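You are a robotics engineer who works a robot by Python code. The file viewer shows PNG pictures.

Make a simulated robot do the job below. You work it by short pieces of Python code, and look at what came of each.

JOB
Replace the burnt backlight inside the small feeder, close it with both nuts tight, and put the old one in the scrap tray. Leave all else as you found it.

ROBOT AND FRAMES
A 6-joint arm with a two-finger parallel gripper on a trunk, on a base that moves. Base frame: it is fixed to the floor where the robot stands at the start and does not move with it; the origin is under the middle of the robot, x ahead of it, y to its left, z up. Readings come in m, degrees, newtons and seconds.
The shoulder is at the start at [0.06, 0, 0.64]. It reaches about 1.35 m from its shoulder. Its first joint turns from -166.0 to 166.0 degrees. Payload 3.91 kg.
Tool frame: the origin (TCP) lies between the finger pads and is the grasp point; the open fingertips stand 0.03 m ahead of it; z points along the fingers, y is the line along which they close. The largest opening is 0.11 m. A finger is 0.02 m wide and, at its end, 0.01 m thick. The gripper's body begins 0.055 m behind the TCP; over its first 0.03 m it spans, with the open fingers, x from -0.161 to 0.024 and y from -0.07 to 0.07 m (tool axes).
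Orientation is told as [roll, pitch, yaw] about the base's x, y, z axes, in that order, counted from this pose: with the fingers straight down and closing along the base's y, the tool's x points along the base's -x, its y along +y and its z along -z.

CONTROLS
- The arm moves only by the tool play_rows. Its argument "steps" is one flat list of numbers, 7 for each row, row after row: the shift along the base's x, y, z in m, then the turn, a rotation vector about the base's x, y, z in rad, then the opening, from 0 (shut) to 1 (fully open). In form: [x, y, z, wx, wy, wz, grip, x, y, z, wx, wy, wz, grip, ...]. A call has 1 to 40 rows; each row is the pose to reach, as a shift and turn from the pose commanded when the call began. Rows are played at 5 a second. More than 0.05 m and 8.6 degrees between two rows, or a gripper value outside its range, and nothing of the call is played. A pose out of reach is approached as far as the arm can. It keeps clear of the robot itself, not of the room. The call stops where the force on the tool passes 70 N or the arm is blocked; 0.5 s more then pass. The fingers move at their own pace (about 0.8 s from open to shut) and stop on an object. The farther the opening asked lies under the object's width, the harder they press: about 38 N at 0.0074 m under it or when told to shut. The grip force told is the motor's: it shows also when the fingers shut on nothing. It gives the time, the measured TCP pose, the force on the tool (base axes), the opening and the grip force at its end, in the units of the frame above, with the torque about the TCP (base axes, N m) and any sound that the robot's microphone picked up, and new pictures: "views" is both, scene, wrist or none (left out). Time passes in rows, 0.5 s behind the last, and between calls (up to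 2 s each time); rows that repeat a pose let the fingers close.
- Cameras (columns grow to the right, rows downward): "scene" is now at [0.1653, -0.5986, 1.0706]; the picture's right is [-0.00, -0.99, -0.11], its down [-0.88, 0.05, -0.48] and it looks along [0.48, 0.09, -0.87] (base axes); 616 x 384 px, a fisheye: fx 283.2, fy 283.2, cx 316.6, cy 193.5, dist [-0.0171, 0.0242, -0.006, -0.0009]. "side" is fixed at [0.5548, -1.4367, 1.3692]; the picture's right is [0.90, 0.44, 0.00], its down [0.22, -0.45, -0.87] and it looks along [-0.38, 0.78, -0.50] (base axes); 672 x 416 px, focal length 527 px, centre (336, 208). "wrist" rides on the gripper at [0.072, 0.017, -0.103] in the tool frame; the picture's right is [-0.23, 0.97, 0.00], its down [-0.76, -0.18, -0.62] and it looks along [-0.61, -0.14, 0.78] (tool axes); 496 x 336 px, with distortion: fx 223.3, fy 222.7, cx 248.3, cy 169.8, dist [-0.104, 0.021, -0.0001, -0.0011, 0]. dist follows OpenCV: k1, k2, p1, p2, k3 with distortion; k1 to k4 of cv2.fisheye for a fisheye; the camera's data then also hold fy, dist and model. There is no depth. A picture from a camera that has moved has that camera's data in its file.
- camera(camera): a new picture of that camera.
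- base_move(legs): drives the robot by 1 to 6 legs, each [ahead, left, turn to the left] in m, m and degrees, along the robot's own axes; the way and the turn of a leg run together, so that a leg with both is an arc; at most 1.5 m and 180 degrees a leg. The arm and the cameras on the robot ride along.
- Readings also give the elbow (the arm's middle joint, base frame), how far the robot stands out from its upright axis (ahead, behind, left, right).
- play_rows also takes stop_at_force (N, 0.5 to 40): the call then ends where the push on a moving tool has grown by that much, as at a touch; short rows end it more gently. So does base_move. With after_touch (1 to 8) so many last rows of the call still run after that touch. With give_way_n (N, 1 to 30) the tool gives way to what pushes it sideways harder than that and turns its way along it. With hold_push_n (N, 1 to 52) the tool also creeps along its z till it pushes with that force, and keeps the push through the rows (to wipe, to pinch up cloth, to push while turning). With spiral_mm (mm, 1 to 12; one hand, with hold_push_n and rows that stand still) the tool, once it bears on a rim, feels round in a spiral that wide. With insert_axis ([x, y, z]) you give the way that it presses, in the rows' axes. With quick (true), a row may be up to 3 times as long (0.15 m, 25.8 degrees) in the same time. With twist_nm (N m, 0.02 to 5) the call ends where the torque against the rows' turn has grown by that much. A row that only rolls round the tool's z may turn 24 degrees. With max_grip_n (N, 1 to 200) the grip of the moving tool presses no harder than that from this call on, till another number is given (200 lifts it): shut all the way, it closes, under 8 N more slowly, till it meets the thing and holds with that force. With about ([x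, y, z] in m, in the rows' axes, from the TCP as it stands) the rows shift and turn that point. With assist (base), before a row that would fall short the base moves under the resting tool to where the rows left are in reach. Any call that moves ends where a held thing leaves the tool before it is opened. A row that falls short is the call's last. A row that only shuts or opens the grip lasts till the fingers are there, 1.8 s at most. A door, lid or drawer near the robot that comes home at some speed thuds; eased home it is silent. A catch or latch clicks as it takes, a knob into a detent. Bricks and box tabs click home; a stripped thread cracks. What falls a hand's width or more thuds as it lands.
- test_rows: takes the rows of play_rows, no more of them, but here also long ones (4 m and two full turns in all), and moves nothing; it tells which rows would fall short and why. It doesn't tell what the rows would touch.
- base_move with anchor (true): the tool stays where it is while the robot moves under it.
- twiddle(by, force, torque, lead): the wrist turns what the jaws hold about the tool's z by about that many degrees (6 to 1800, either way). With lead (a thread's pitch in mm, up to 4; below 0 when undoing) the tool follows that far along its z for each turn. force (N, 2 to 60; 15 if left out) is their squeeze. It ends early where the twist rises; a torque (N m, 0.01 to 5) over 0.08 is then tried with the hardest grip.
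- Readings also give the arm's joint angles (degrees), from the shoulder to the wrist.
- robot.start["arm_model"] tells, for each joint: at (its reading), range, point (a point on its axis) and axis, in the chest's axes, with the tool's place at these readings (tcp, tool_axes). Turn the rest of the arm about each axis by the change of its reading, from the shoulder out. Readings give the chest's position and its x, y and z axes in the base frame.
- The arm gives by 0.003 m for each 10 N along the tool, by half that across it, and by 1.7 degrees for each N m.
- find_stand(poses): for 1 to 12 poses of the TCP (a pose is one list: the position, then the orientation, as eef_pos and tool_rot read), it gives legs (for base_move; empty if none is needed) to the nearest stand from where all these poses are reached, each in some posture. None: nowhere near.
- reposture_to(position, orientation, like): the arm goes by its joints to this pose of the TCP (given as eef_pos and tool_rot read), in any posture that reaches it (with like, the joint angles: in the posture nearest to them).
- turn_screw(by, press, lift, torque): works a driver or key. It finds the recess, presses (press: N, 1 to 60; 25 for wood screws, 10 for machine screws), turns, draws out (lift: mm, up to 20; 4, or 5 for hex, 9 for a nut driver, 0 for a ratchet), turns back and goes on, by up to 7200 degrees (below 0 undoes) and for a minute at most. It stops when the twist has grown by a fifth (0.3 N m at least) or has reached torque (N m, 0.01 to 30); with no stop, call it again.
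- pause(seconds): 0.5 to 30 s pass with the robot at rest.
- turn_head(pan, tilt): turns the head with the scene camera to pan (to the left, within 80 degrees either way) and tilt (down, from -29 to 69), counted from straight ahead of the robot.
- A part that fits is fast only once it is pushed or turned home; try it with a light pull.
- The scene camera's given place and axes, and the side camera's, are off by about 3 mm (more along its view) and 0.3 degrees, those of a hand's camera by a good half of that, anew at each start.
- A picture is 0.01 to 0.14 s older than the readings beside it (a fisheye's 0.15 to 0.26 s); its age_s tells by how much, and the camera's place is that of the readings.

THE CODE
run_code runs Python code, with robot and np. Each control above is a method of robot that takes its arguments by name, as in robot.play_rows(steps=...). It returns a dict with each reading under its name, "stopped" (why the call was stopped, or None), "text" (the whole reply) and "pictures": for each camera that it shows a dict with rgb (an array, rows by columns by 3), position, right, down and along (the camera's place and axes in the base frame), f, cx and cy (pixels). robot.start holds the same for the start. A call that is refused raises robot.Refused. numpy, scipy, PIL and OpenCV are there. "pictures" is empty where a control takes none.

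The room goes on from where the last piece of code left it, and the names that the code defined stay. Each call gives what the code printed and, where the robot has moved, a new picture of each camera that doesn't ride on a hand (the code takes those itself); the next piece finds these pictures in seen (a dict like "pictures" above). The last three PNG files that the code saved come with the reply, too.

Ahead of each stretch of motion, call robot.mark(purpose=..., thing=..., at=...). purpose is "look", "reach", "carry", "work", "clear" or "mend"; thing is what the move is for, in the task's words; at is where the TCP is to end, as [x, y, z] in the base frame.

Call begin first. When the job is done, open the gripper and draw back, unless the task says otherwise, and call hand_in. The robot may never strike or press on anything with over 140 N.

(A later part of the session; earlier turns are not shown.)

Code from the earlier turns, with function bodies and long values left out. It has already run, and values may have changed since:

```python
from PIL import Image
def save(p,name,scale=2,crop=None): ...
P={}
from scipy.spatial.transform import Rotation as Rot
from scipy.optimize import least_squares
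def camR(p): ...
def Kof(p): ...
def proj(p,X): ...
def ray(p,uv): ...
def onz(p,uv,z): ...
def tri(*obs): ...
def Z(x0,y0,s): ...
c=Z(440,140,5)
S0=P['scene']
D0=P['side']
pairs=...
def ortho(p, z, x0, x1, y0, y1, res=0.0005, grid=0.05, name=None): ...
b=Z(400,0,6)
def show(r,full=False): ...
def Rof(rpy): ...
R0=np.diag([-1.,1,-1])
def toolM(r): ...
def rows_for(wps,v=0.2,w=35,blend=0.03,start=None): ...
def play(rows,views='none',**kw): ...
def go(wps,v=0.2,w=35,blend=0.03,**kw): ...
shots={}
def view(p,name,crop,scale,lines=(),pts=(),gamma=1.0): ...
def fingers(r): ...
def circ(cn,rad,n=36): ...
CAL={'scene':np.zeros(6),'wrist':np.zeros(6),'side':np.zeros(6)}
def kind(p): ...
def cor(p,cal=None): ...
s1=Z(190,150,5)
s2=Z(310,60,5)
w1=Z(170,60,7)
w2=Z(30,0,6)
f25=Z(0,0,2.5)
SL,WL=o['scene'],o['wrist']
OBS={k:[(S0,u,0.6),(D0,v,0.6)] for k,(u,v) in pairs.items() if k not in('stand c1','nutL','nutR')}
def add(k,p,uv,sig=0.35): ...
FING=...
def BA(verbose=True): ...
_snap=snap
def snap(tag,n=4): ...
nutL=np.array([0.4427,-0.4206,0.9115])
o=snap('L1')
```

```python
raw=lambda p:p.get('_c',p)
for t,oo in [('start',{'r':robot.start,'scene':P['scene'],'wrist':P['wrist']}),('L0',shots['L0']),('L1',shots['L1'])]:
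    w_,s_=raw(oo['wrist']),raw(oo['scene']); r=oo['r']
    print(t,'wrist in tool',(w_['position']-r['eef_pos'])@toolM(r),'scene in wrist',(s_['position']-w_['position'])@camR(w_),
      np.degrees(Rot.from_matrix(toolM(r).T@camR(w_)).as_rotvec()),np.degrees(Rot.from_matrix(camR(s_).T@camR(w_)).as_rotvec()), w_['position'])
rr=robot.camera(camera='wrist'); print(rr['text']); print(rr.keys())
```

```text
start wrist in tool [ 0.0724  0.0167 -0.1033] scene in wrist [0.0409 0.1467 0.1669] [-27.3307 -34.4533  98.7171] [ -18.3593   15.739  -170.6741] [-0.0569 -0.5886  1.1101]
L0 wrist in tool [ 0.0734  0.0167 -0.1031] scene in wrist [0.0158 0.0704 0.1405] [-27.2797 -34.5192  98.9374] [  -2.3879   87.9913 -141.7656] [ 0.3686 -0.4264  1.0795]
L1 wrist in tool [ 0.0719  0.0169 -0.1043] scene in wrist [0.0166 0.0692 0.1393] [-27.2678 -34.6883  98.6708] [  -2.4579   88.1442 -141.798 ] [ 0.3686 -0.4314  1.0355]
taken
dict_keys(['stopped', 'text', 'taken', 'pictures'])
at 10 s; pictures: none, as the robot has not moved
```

```python
def nominal():
    N={}
    for cam in('scene','wrist'):
        ts=[(raw(oo[cam])['position']-oo['r']['eef_pos'])@toolM(oo['r']) for oo in shots.values()]
        Rs=Rot.from_matrix([toolM(oo['r']).T@camR(raw(oo[cam])) for oo in shots.values()])
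        N[cam]=(np.mean(ts,0),Rs.mean().as_matrix())
    return N
NOM=nominal()
def readpose(oo):
    Ms=[toolM(oo['r'])]+[camR(raw(oo[cm]))@NOM[cm][1].T for cm in NOM]; M=Rot.from_matrix(Ms).mean().as_matrix()
    ps=[np.array(oo['r']['eef_pos'])]+[raw(oo[cm])['position']-M@NOM[cm][0] for cm in NOM]
    return np.mean(ps,0),M
EXT=dict(NOM)
def mk(p,pos,R):
    q=dict(raw(p)); q['_c']=raw(p); q['position']=np.array(pos); q['right'],q['down'],q['along']=R.T; return q
def setpose(oo,p,M,ext=None):
    ext=ext or EXT; oo['p'],oo['M']=p,M
    for cm in ext: oo[cm]=mk(oo[cm],p+M@ext[cm][0],M@ext[cm][1])
def snap(tag,n=4):
    global NOM
    oo=_snap(tag,n); NOM=nominal(); setpose(oo,*readpose(oo)); oo['side']=cor(oo['side'])
    print('pose',oo['p'],Rot.from_matrix(oo['M']@R0).as_euler('xyz',degrees=True)); return oo
ids={id(S0):('S0','scene'),id(D0):('S0','side'),id(SL):('L0','scene'),id(WL):('L0','wrist')}
OB={k:[(*ids[id(p)],u,sg) for p,u,sg in v] for k,v in OBS.items()}
def add(k,t,cm,uv,sig=0.35): OB.setdefault(k,[]).append((t,cm,uv,sig))
FG=[(*ids[id(p)],sg,u) for r,p,sg,u in FING]
FG+=[('L1','scene',(-1,1),s1(296,617)),('L1','scene',(1,1),s1(333,818)),('L1','scene',(1,-1),s1(899,818)),('L1','wrist',(1,-1),w1(314,490)),('L1','wrist',(1,1),w1(744,401))]
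add('tray BL','L1','scene',s1(1179,290));add('tray FL','L1','scene',s1(654,1019));add('pin FL','L1','scene',s1(400,844));add('nutL','L1','scene',s1(623,800),.8)
add('tray FL','L1','wrist',w1(403,78));add('plate BL','L1','wrist',w1(594,808));add('pin BL','L1','wrist',w1(510,783),.5);add('nutL','L1','wrist',w1(548,592),.6)
add('earL B','L1','scene',s1(533,338),.5);add('earL B','L0','scene',s1(589,152),.6);add('earL F','L1','scene',s1(419,598),.6);add('earL F','L1','wrist',w1(693,345),.5);add('earL F','L0','wrist',w2(1386,520),.5)
FGP=np.zeros(3)
def BA(verbose=True):
    keys=[k for k in OB if len(OB[k])>1]; tags=sorted({t for k in keys for t,*_ in OB[k]}-{'S0'})
    RP={t:readpose(shots[t]) for t in tags}; rv=lambda v:Rot.from_rotvec(v).as_matrix()
    n0=27+6*len(tags)
    def cams(x):
        ext={cm:(NOM[cm][0]+NOM[cm][1]@x[6*i:6*i+3],NOM[cm][1]@rv(x[6*i+3:6*i+6])) for i,cm in enumerate(('scene','wrist'))}
        C={('S0','side'):cor(D0,{'side':x[12:18]}),('S0','scene'):cor(S0,{'scene':x[:6]+x[18:24]})};TP={}
        for i,t in enumerate(tags):
            d=x[27+6*i:33+6*i]; p,M=RP[t][0]+d[:3],rv(d[3:])@RP[t][1]; TP[t]=(p,M)
            for cm in ext: C[t,cm]=mk(shots[t][cm],p+M@ext[cm][0],M@ext[cm][1])
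        return ext,C,TP
    _,C,_=cams(np.zeros(n0)); X0=np.array([tri(*[(C[t,cm],u) for t,cm,u,_ in OB[k]])[0] for k in keys])
    grp={}
    for i,k in enumerate(keys):
        for t,cm,u,sg in OB[k]: grp.setdefault((t,cm),[]).append((i,*u,sg))
    grp={k:np.array(v) for k,v in grp.items()}
    def res(x):
        ext,C,TP=cams(x);fg=x[24:27];X=x[n0:].reshape(-1,3);out=[]
        for k,g in grp.items(): out+=list(((proj(C[k],X[g[:,0].astype(int)])-g[:,1:3])/g[:,3:]).ravel())
        for t,cm,(sx,sy),u in FG:
            Xf=TP[t][1]@[sx*(.01+fg[0]),sy*(shots[t]['r']['opening']/2+fg[1]),.03+fg[2]]+TP[t][0]; out+=list((proj(C[t,cm],Xf)[0]-u)/0.4)
        out+=list(x[:6]/[.002,.002,.003,.005,.005,.005])+list(x[6:12]/[.0012,.0012,.002,.0035,.0035,.0035])+list(x[12:18]/[.002,.002,.004,.005,.005,.005])+list(x[18:24]/([.0007]*3+[.002]*3))+list(fg/[.0005,.001,.0003])
        out+=list((x[27:n0].reshape(-1,6)/([.0004]*3+[.0012]*3)).ravel())
        return np.array(out)
    s=least_squares(res,np.r_[np.zeros(n0),X0.ravel()],loss='soft_l1',x_scale=0.001)
    ext,C,TP=cams(s.x); EXT.update(ext); CAL['side']=s.x[12:18]; FGP[:]=s.x[24:27]; X=s.x[n0:].reshape(-1,3)
    for t in shots: setpose(shots[t],*(TP[t] if t in TP else readpose(shots[t])))
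    print('rms',np.sqrt(np.mean(s.fun**2)),s.x[:24].reshape(4,6),'fing',FGP,{t:TP[t][0] for t in TP})
    if verbose:
        for k,Xk in zip(keys,X): print(k,Xk,[np.round(proj(C[t,cm],Xk)[0]-u,1).tolist() for t,cm,u,_ in OB[k]])
    return dict(zip(keys,X))
PT=BA()
def fingers(oo):
    h=oo['r']['opening']/2+FGP[1];z=.03+FGP[2];x=.01+FGP[0]
    return [np.array([[-x,s*h,0],[-x,s*h,z],[x,s*h,z],[x,s*h,0]])@oo['M'].T+oo['p'] for s in(-1,1)]
o=shots['L1']; print('nut rel',PT['nutL']-o['p'],(PT['nutL']-o['p'])@o['M'])
nutL=PT['nutL']
L=fingers(o)+[circ(nutL,.0117),circ(nutL-[0,0,.03],.0065),circ(nutL-[0,0,.012],.013)]
view(o['scene'],'a.png',(190,150,450,384),5,L,gamma=.7)
view(o['wrist'],'b.png',(170,60,330,220),7,L,gamma=.7)
```

```text
rms 0.5562814861992483 [[ 0.0013  0.0004  0.0011  0.0047  0.0035  0.0026]
 [ 0.0002 -0.0016  0.0019  0.0025  0.0046 -0.0021]
 [ 0.0007 -0.0002 -0.0002  0.0005 -0.0014  0.0013]
 [-0.      0.0011  0.     -0.0013 -0.0005 -0.0004]] fing [-0.0003  0.0007 -0.0002] {'L0': array([ 0.4444, -0.4177,  0.976 ]), 'L1': array([ 0.4419, -0.4216,  0.9323])}
tray FL [ 0.4029 -0.4388  0.898 ] [[-0.3, 0.9], [-0.5, -0.1], [0.2, -0.0], [0.1, -0.1], [-0.3, 0.0], [-0.6, 0.3]]
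tray BL [ 0.4822 -0.4431  0.8979] [[0.7, -0.2], [0.3, 0.0], [0.1, -0.1], [-0.1, 0.1]]
tray BR [ 0.4767 -0.5519  0.8988] [[0.2, -0.1], [-0.5, -0.2], [0.1, -0.0], [0.1, -0.0]]
tray FR [ 0.3977 -0.5482  0.8984] [[-0.1, 0.2], [0.4, -0.3], [-0.3, -0.1], [-0.3, 0.1]]
plate BR [ 0.4967 -0.59    0.866 ] [[0.1, -0.0], [0.7, 0.0], [-0.0, 0.0], [0.0, -0.2]]
plate FR [ 0.3733 -0.5846  0.8671] [[-0.1, -0.1], [-0.2, 0.1]]
post1 [ 0.6828 -0.3983  0.8277] [[-0.3, -0.4], [-0.2, 0.4]]
post2 [ 0.7348 -0.4319  0.8283] [[-0.3, -0.5], [-0.2, 0.4]]
newBL FL [ 0.5795 -0.2896  0.812 ] [[0.1, 0.1], [0.1, -0.1]]
base BR [ 0.4991 -0.5933  0.8168] [[-0.1, -0.2], [-0.2, 0.2]]
table corner [ 0.3677 -0.2014  0.7997] [[-0.1, 0.2], [-0.1, -0.1], [0.1, 0.1], [0.0, 0.3]]
stand c2 [ 0.665  -0.4109  0.8041] [[0.3, 0.4], [0.2, -0.4]]
stand c3 [ 0.7311 -0.4534  0.8053] [[-0.0, -0.0], [-0.0, 0.0]]
plate BL [ 0.5062 -0.4068  0.8649] [[0.2, 0.0], [0.1, -0.2], [0.2, 0.1]]
plate FL [ 0.3831 -0.401   0.8662] [[0.1, 0.0], [0.1, 0.0]]
pin BL [ 0.4916 -0.4202  0.8789] [[0.0, 0.0], [0.1, 0.3], [0.0, -0.2]]
pin BR [ 0.4837 -0.5762  0.8784] [[-0.0, -0.0], [-0.0, 0.0]]
pin FL [ 0.3958 -0.4152  0.8786] [[-0.4, -0.0], [-0.2, 0.0], [0.1, 0.0]]
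foot [ 0.5416 -0.7147  0.8036] [[-0.3, 0.0], [0.6, -0.3], [0.0, 0.7], [-0.1, -0.1]]
newBL FR [ 0.578  -0.3852  0.8128] [[-0.0, -0.0], [0.0, -0.0]]
newBL BR [ 0.6344 -0.3844  0.8113] [[0.0, 0.2], [-0.2, 0.2]]
nutL [ 0.4436 -0.4215  0.9101] [[0.3, 0.2], [0.2, -0.1], [-0.2, 0.1], [-0.2, -0.1]]
nutR [ 0.4364 -0.5692  0.9114] [[0.2, -0.2], [0.3, 0.1]]
earL B [ 0.4586 -0.4094  0.8842] [[0.1, 0.0], [-0.2, -0.0]]
earL F [ 0.4303 -0.4083  0.8811] [[-0.4, -0.1], [-0.7, 0.3], [-0.0, -0.4]]
nut rel [ 0.0017  0.0001 -0.0222] [-0.0016 -0.0005  0.0222]
at 10 s; pictures: a.png, b.png
```

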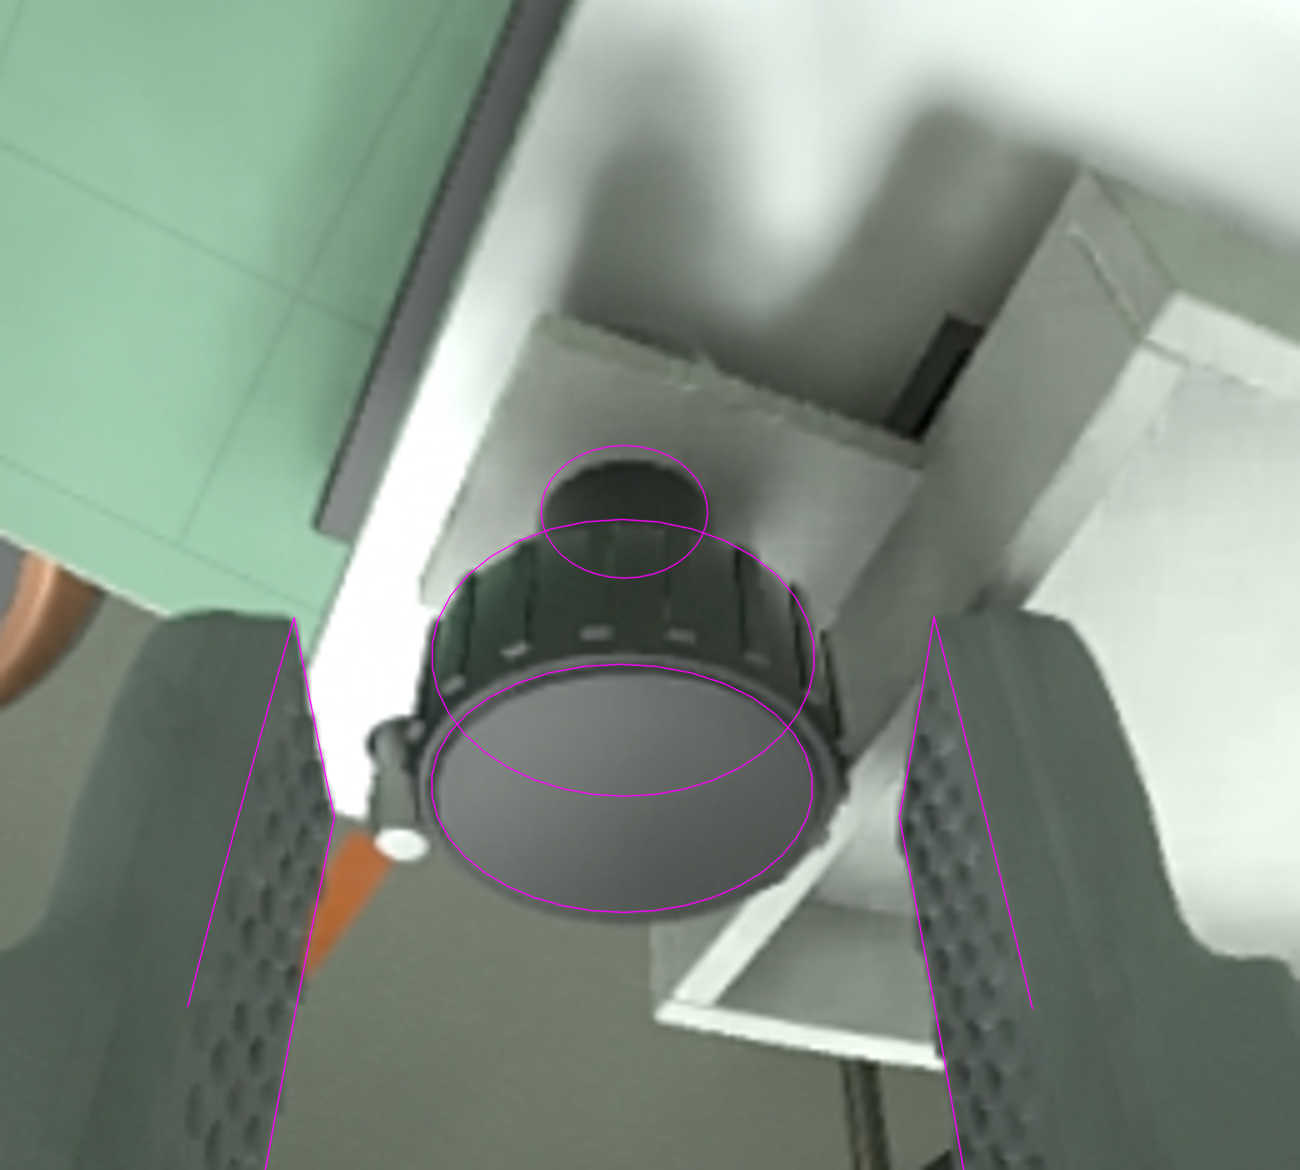

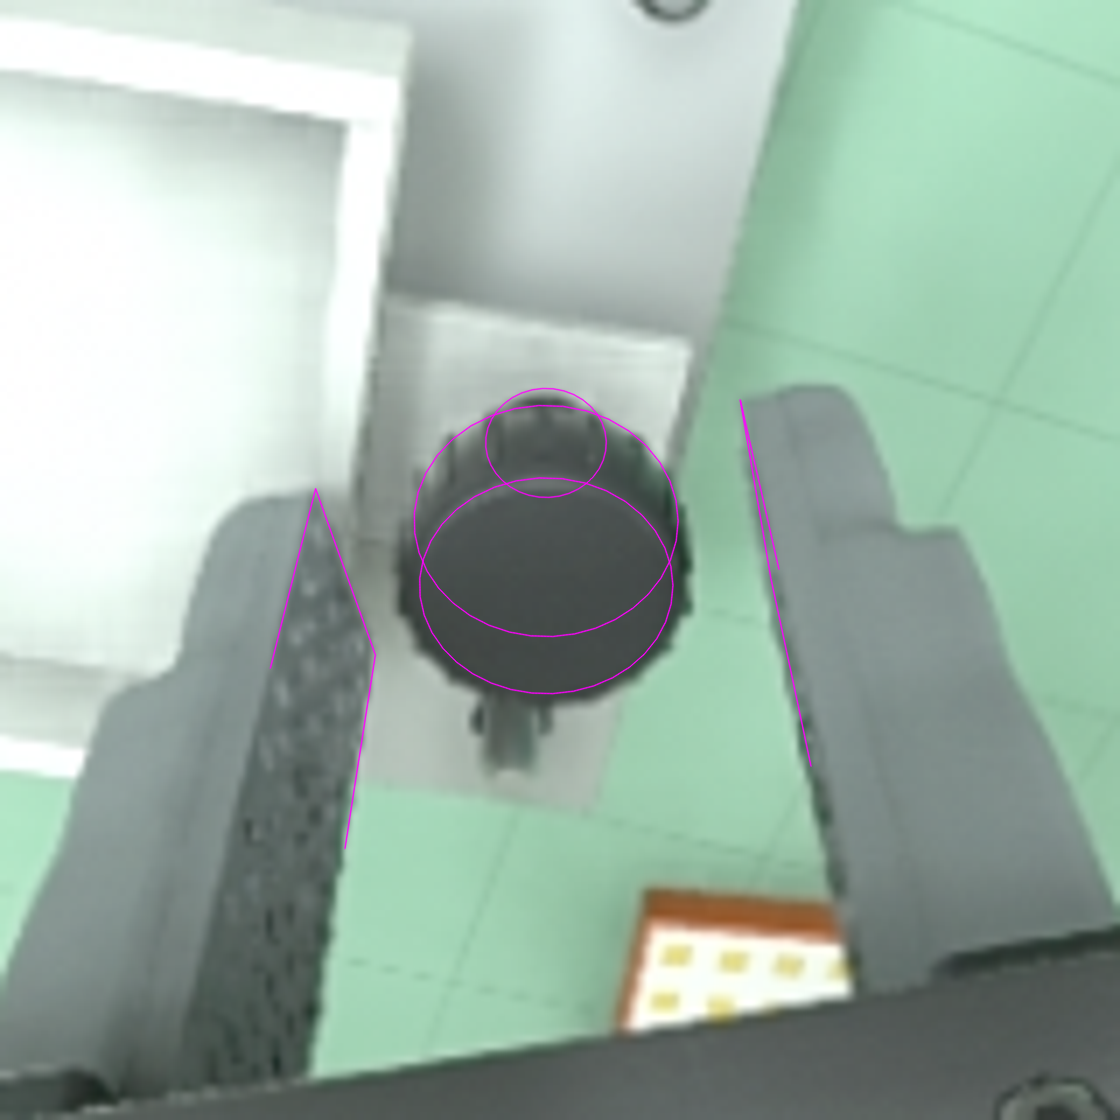

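```python
robot.mark(purpose='work',thing='left nut',at=[0.4434,-0.4215,0.931])
d=[0.0014,0.0001,-0.0014]
rows=[[*d,0,0,0,0.30],[*d,0,0,0,0.0]]
play(rows)
play([[0,0,0,0,0,np.radians(a_),0] for a_ in (1.5,3,4.5)])
```

```text
{'clock': 10.2, 'eef_pos': [0.4414, -0.4213, 0.9321], 'tool_rot': [0.1, 0.0, 20.0], 'force': [-2.4, 1.0, 2.9], 'torque': [-0.02, -0.03, -0.1], 'opening': 0.0255, 'grasp_force': 38.1, 'stopped': None} q [47.9, -2.0, 0.0, 106.8, 0.0, 75.2, -67.8]
  >> joints allow a turn about the tool's z of: [240.0, -100.0]
{'clock': 11.2, 'eef_pos': [0.4416, -0.4214, 0.9321], 'tool_rot': [0.1, 0.0, 24.1], 'force': [-2.4, 0.3, 3.3], 'torque': [0.01, -0.02, -0.05], 'opening': 0.0255, 'grasp_force': 37.3, 'stopped': None} q [47.8, -1.9, 0.0, 106.7, 0.0, 75.2, -71.9]
  >> joints allow a turn about the tool's z of: [240.0, -100.0]
at 11 s; pictures: scene, side
```

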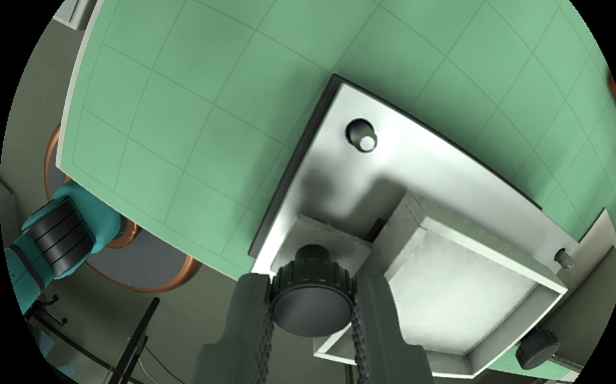

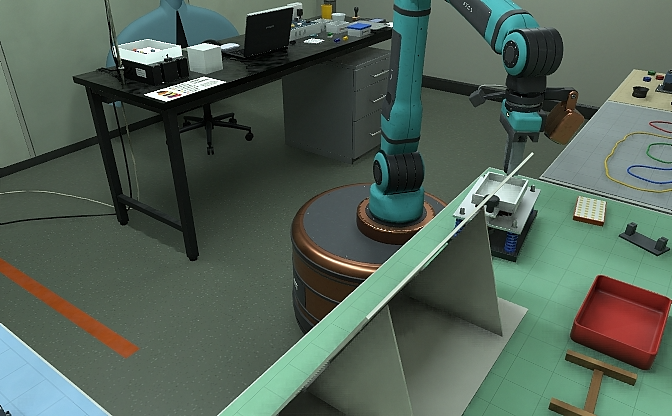

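```python
o=snap('L2'); A=view(o['scene'],None,(240,200,400,350),5,gamma=.6)
r=show(robot.twiddle(by=-360,force=20,torque=0.5,lead=-1.0))
o=snap('L3'); B=view(o['scene'],None,(240,200,400,350),5,gamma=.6)
Image.fromarray(np.hstack([A,B])).save('a.png')
view(o['wrist'],'b.png',(170,60,330,220),7,gamma=.7);
```

```text
pose [ 0.4419 -0.4212  0.932 ] [ 0.1352 -0.0068 24.0807]
{'clock': 30.3, 'eef_pos': [0.4432, -0.4208, 0.9331], 'tool_rot': [-0.4, 0.5, 24.6], 'force': [-0.2, 0.5, -0.6], 'torque': [0.02, 0.0, 0.03], 'opening': 0.0407, 'grasp_force': 0.0, 'stopped': None} q [47.5, -2.1, 0.0, 106.8, -0.7, 74.9, -72.0]
  >> mean force: [0.52, -0.59, -0.21]
  >> fingers rolled: -360.0
  >> strokes: 3
pose [ 0.4434 -0.421   0.9332] [-0.4449  0.5125 24.6465]
at 30 s; pictures: scene, side, a.png, b.png
```

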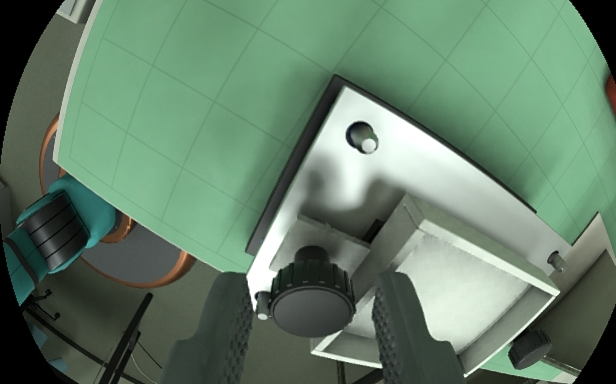

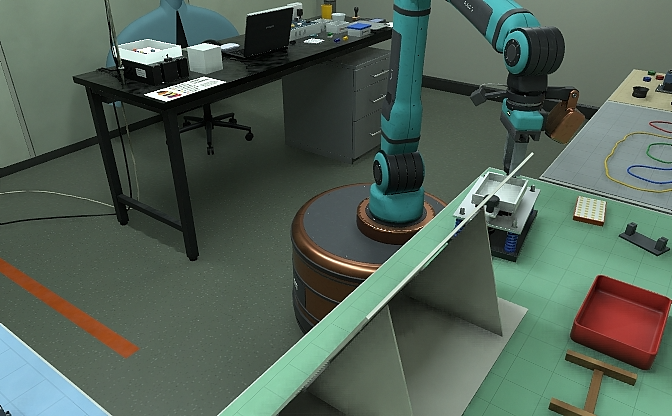

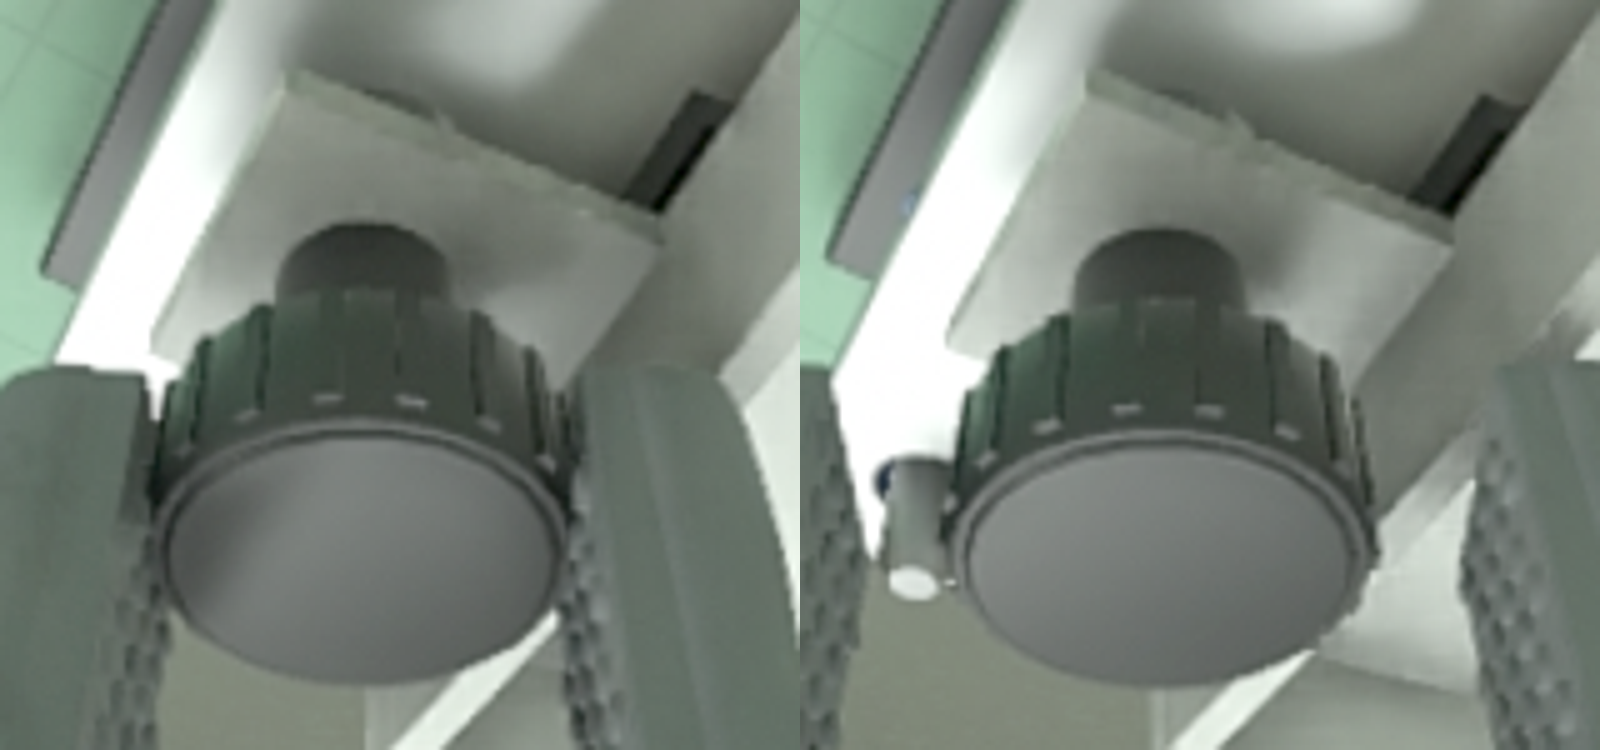

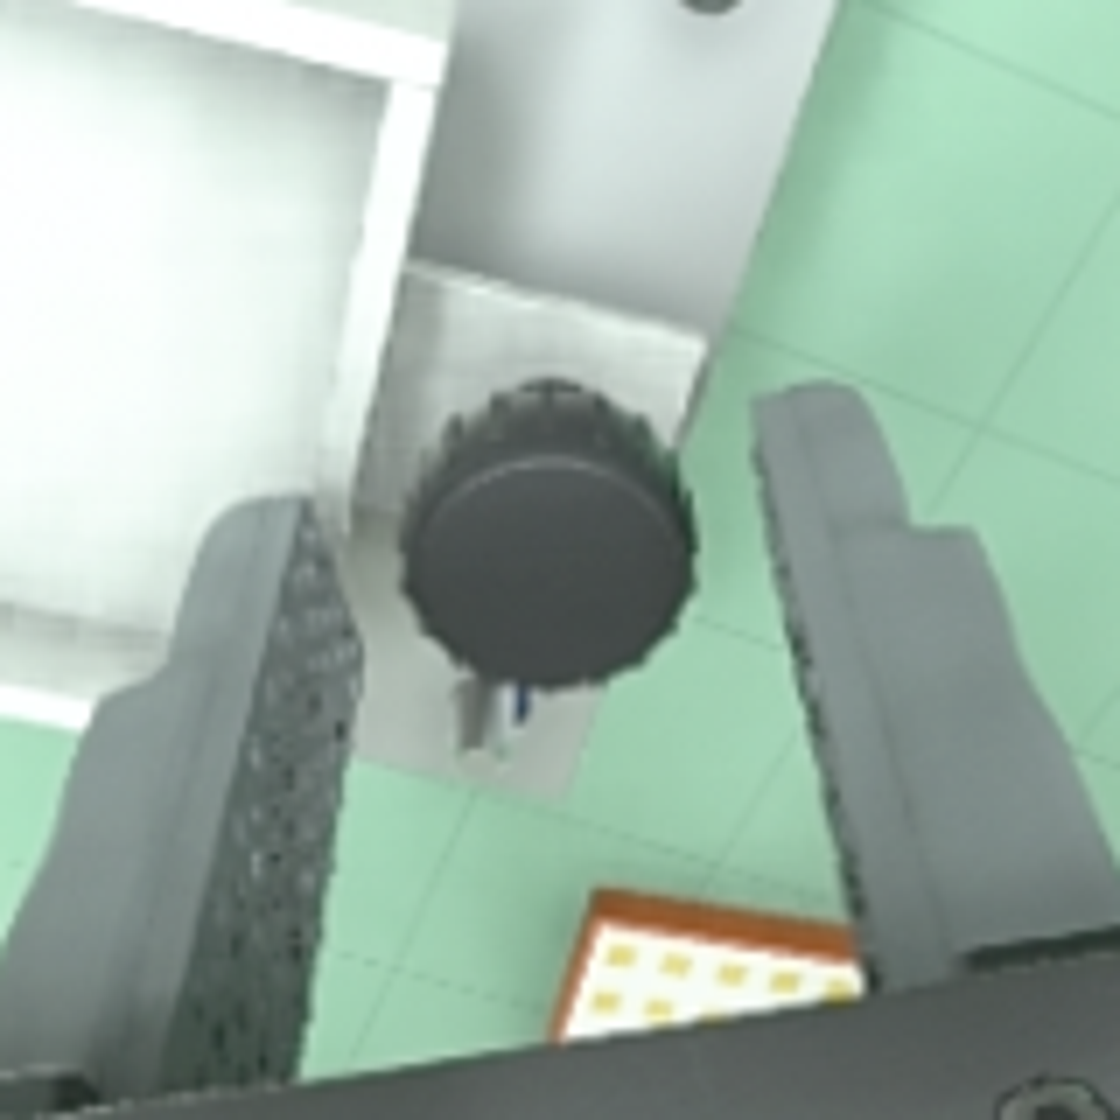

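```python
r=show(robot.twiddle(by=-1800,force=15,lead=-1.0))
o=snap('L4'); view(o['scene'],'a.png',(190,150,450,384),5,gamma=.6)
view(o['wrist'],'b.png',(170,60,330,220),7,gamma=.7);
```

```text
{'clock': 85.7, 'eef_pos': [0.4419, -0.4214, 0.9423], 'tool_rot': [-0.8, 0.3, 105.6], 'force': [1.1, -0.6, -0.6], 'torque': [0.02, -0.01, 0.02], 'opening': 0.0259, 'grasp_force': 12.3, 'stopped': 'it has come off its thread and is still held'} q [48.1, -2.4, 0.0, 106.3, 0.6, 75.4, -153.9]
  >> fingers rolled: -1160.0
  >> strokes: 7
  >> stopped: it has come off its thread and is still held
pose [ 0.4418 -0.4212  0.9418] [ -0.7536   0.2821 105.6517]
at 86 s; pictures: scene, side, a.png, b.png
```

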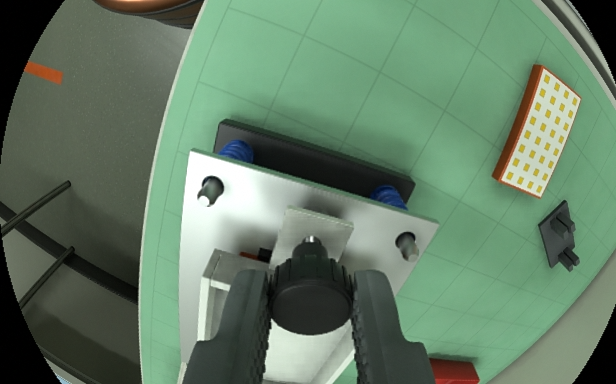

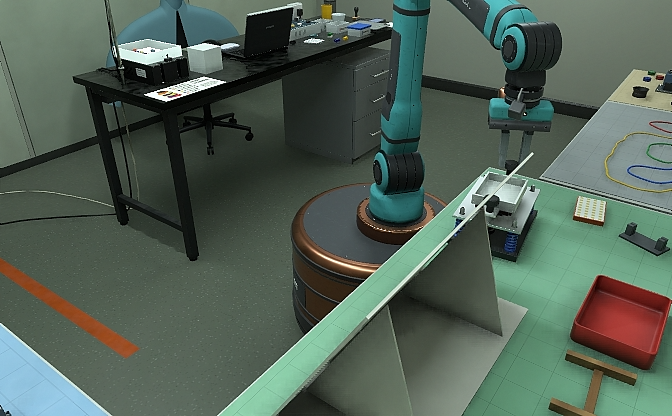

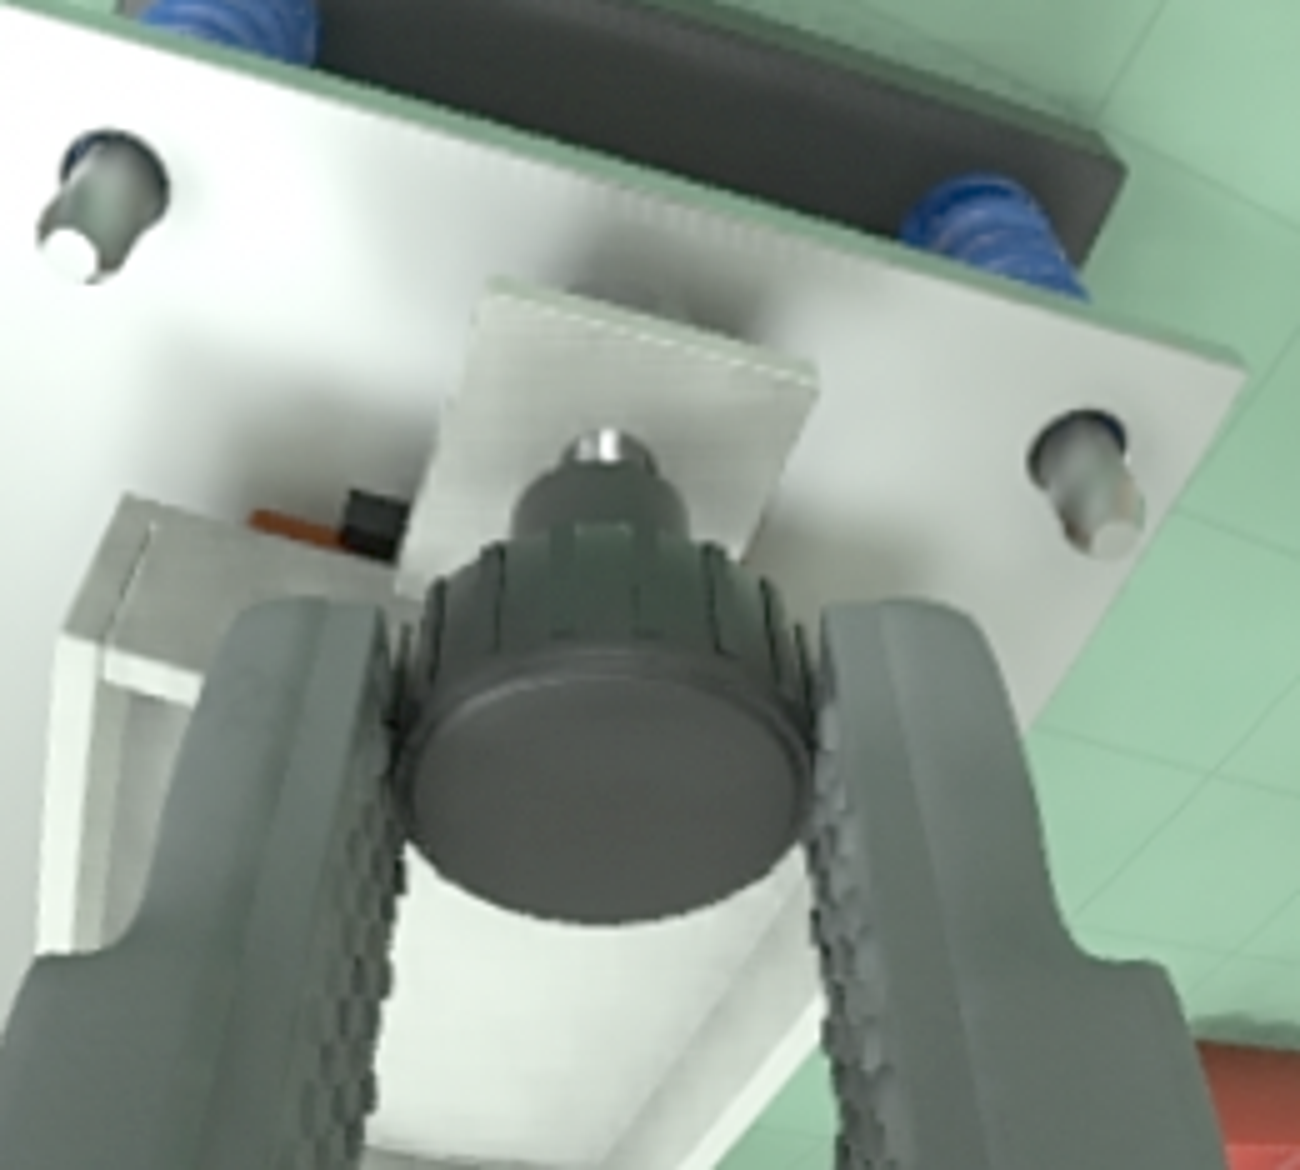

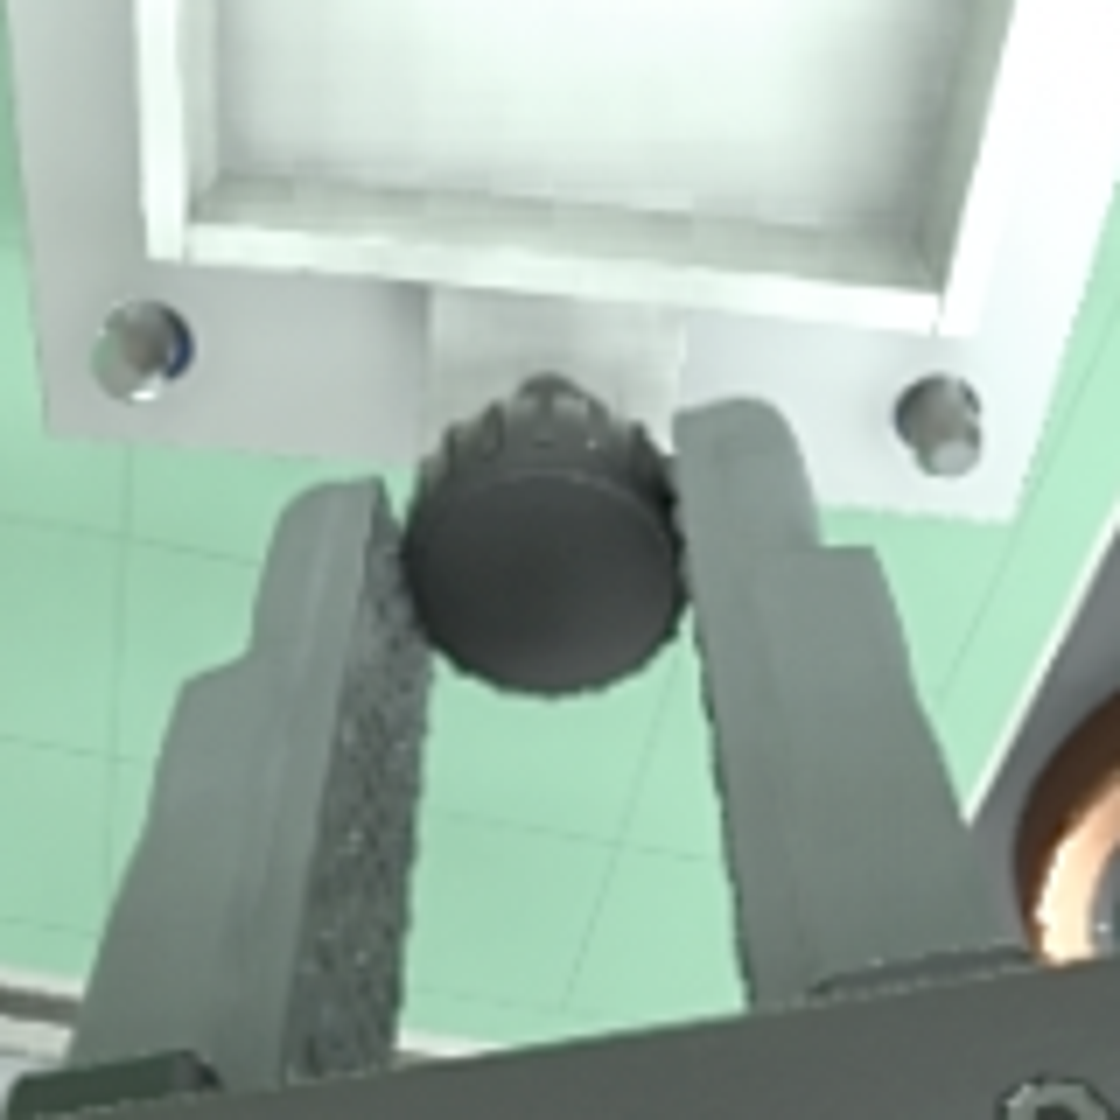

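```python
view(o['scene'],'a.png',(480,50,616,290),6,gamma=.6,pts=[PT['post1'],PT['post2']])
view(o['side'],'b.png',(605,210,672,265),16,gamma=.6);
view(o['scene'],'c.png',(525,190,595,280),14,gamma=.5);
```

```text
at 86 s; pictures: a.png, b.png, c.png
```

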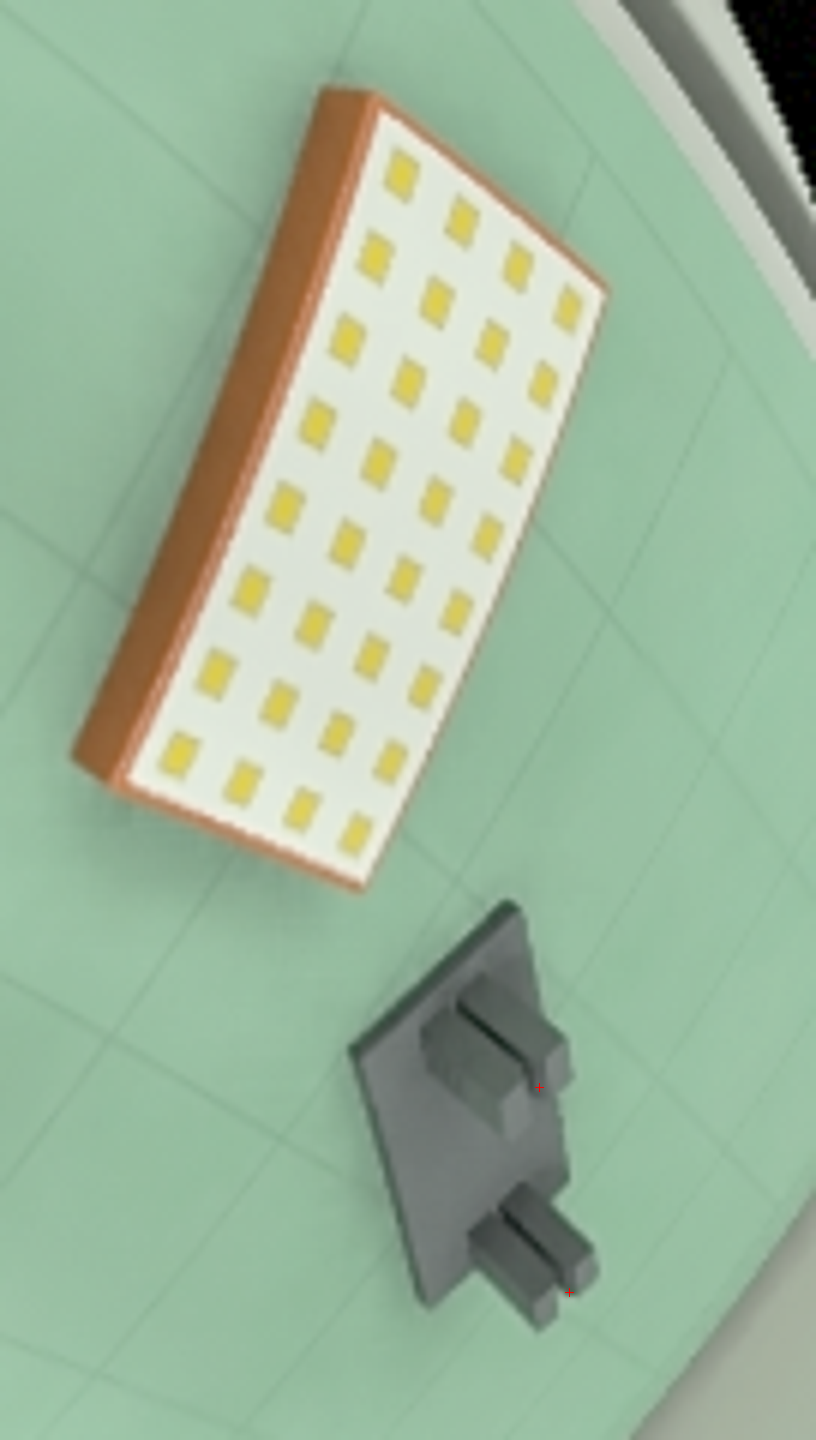

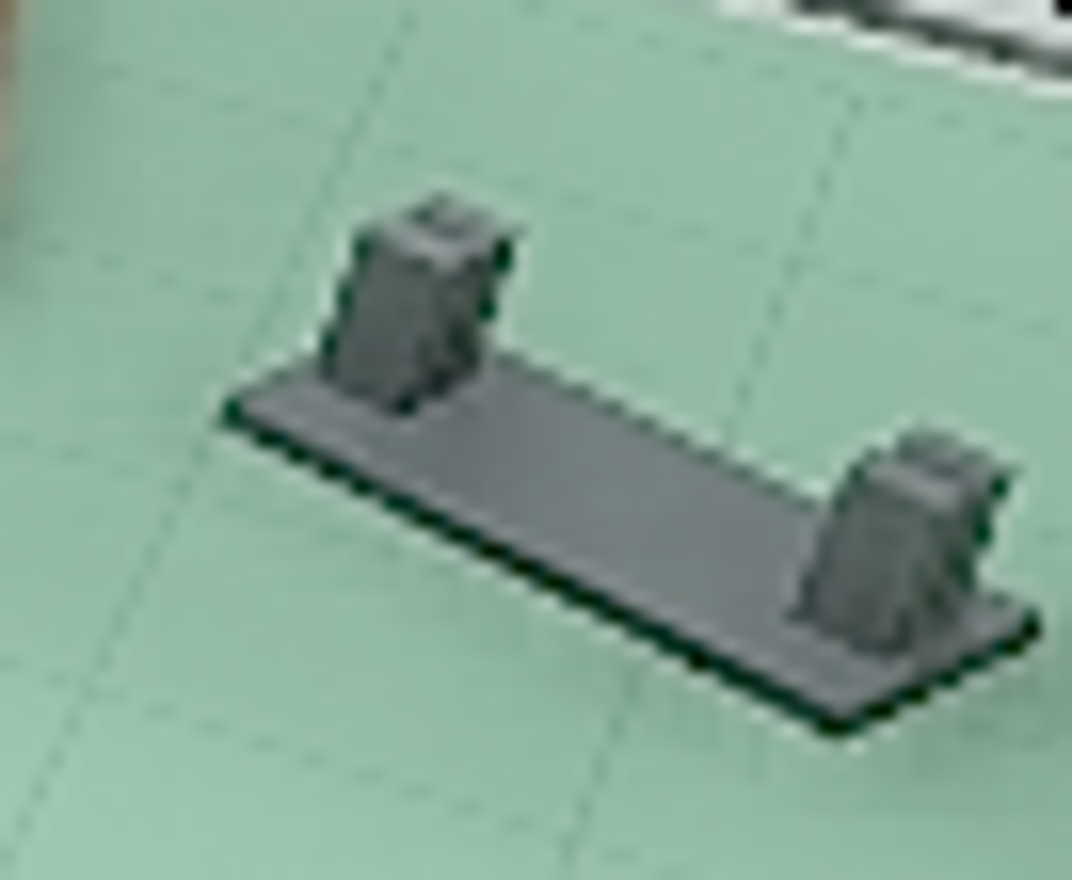

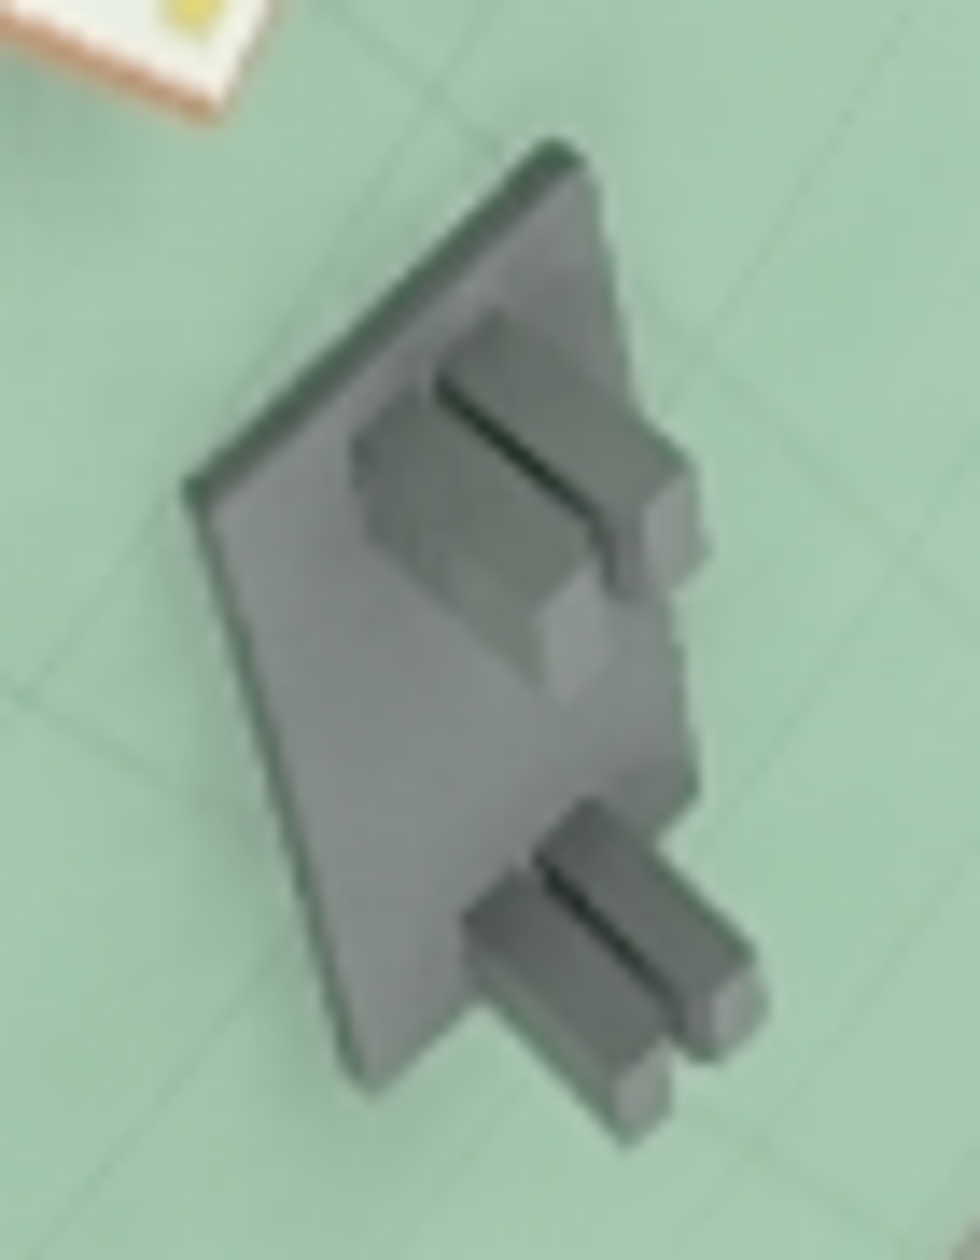

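```python
view(shots['L0']['wrist'],'a.png',(0,145,140,250),10,gamma=.6)
view(shots['L1']['wrist'],'b.png',(0,145,140,270),10,gamma=.6)
save(o['wrist'],'c.png',2.5)
```

```text
at 86 s; pictures: a.png, b.png, c.png
```

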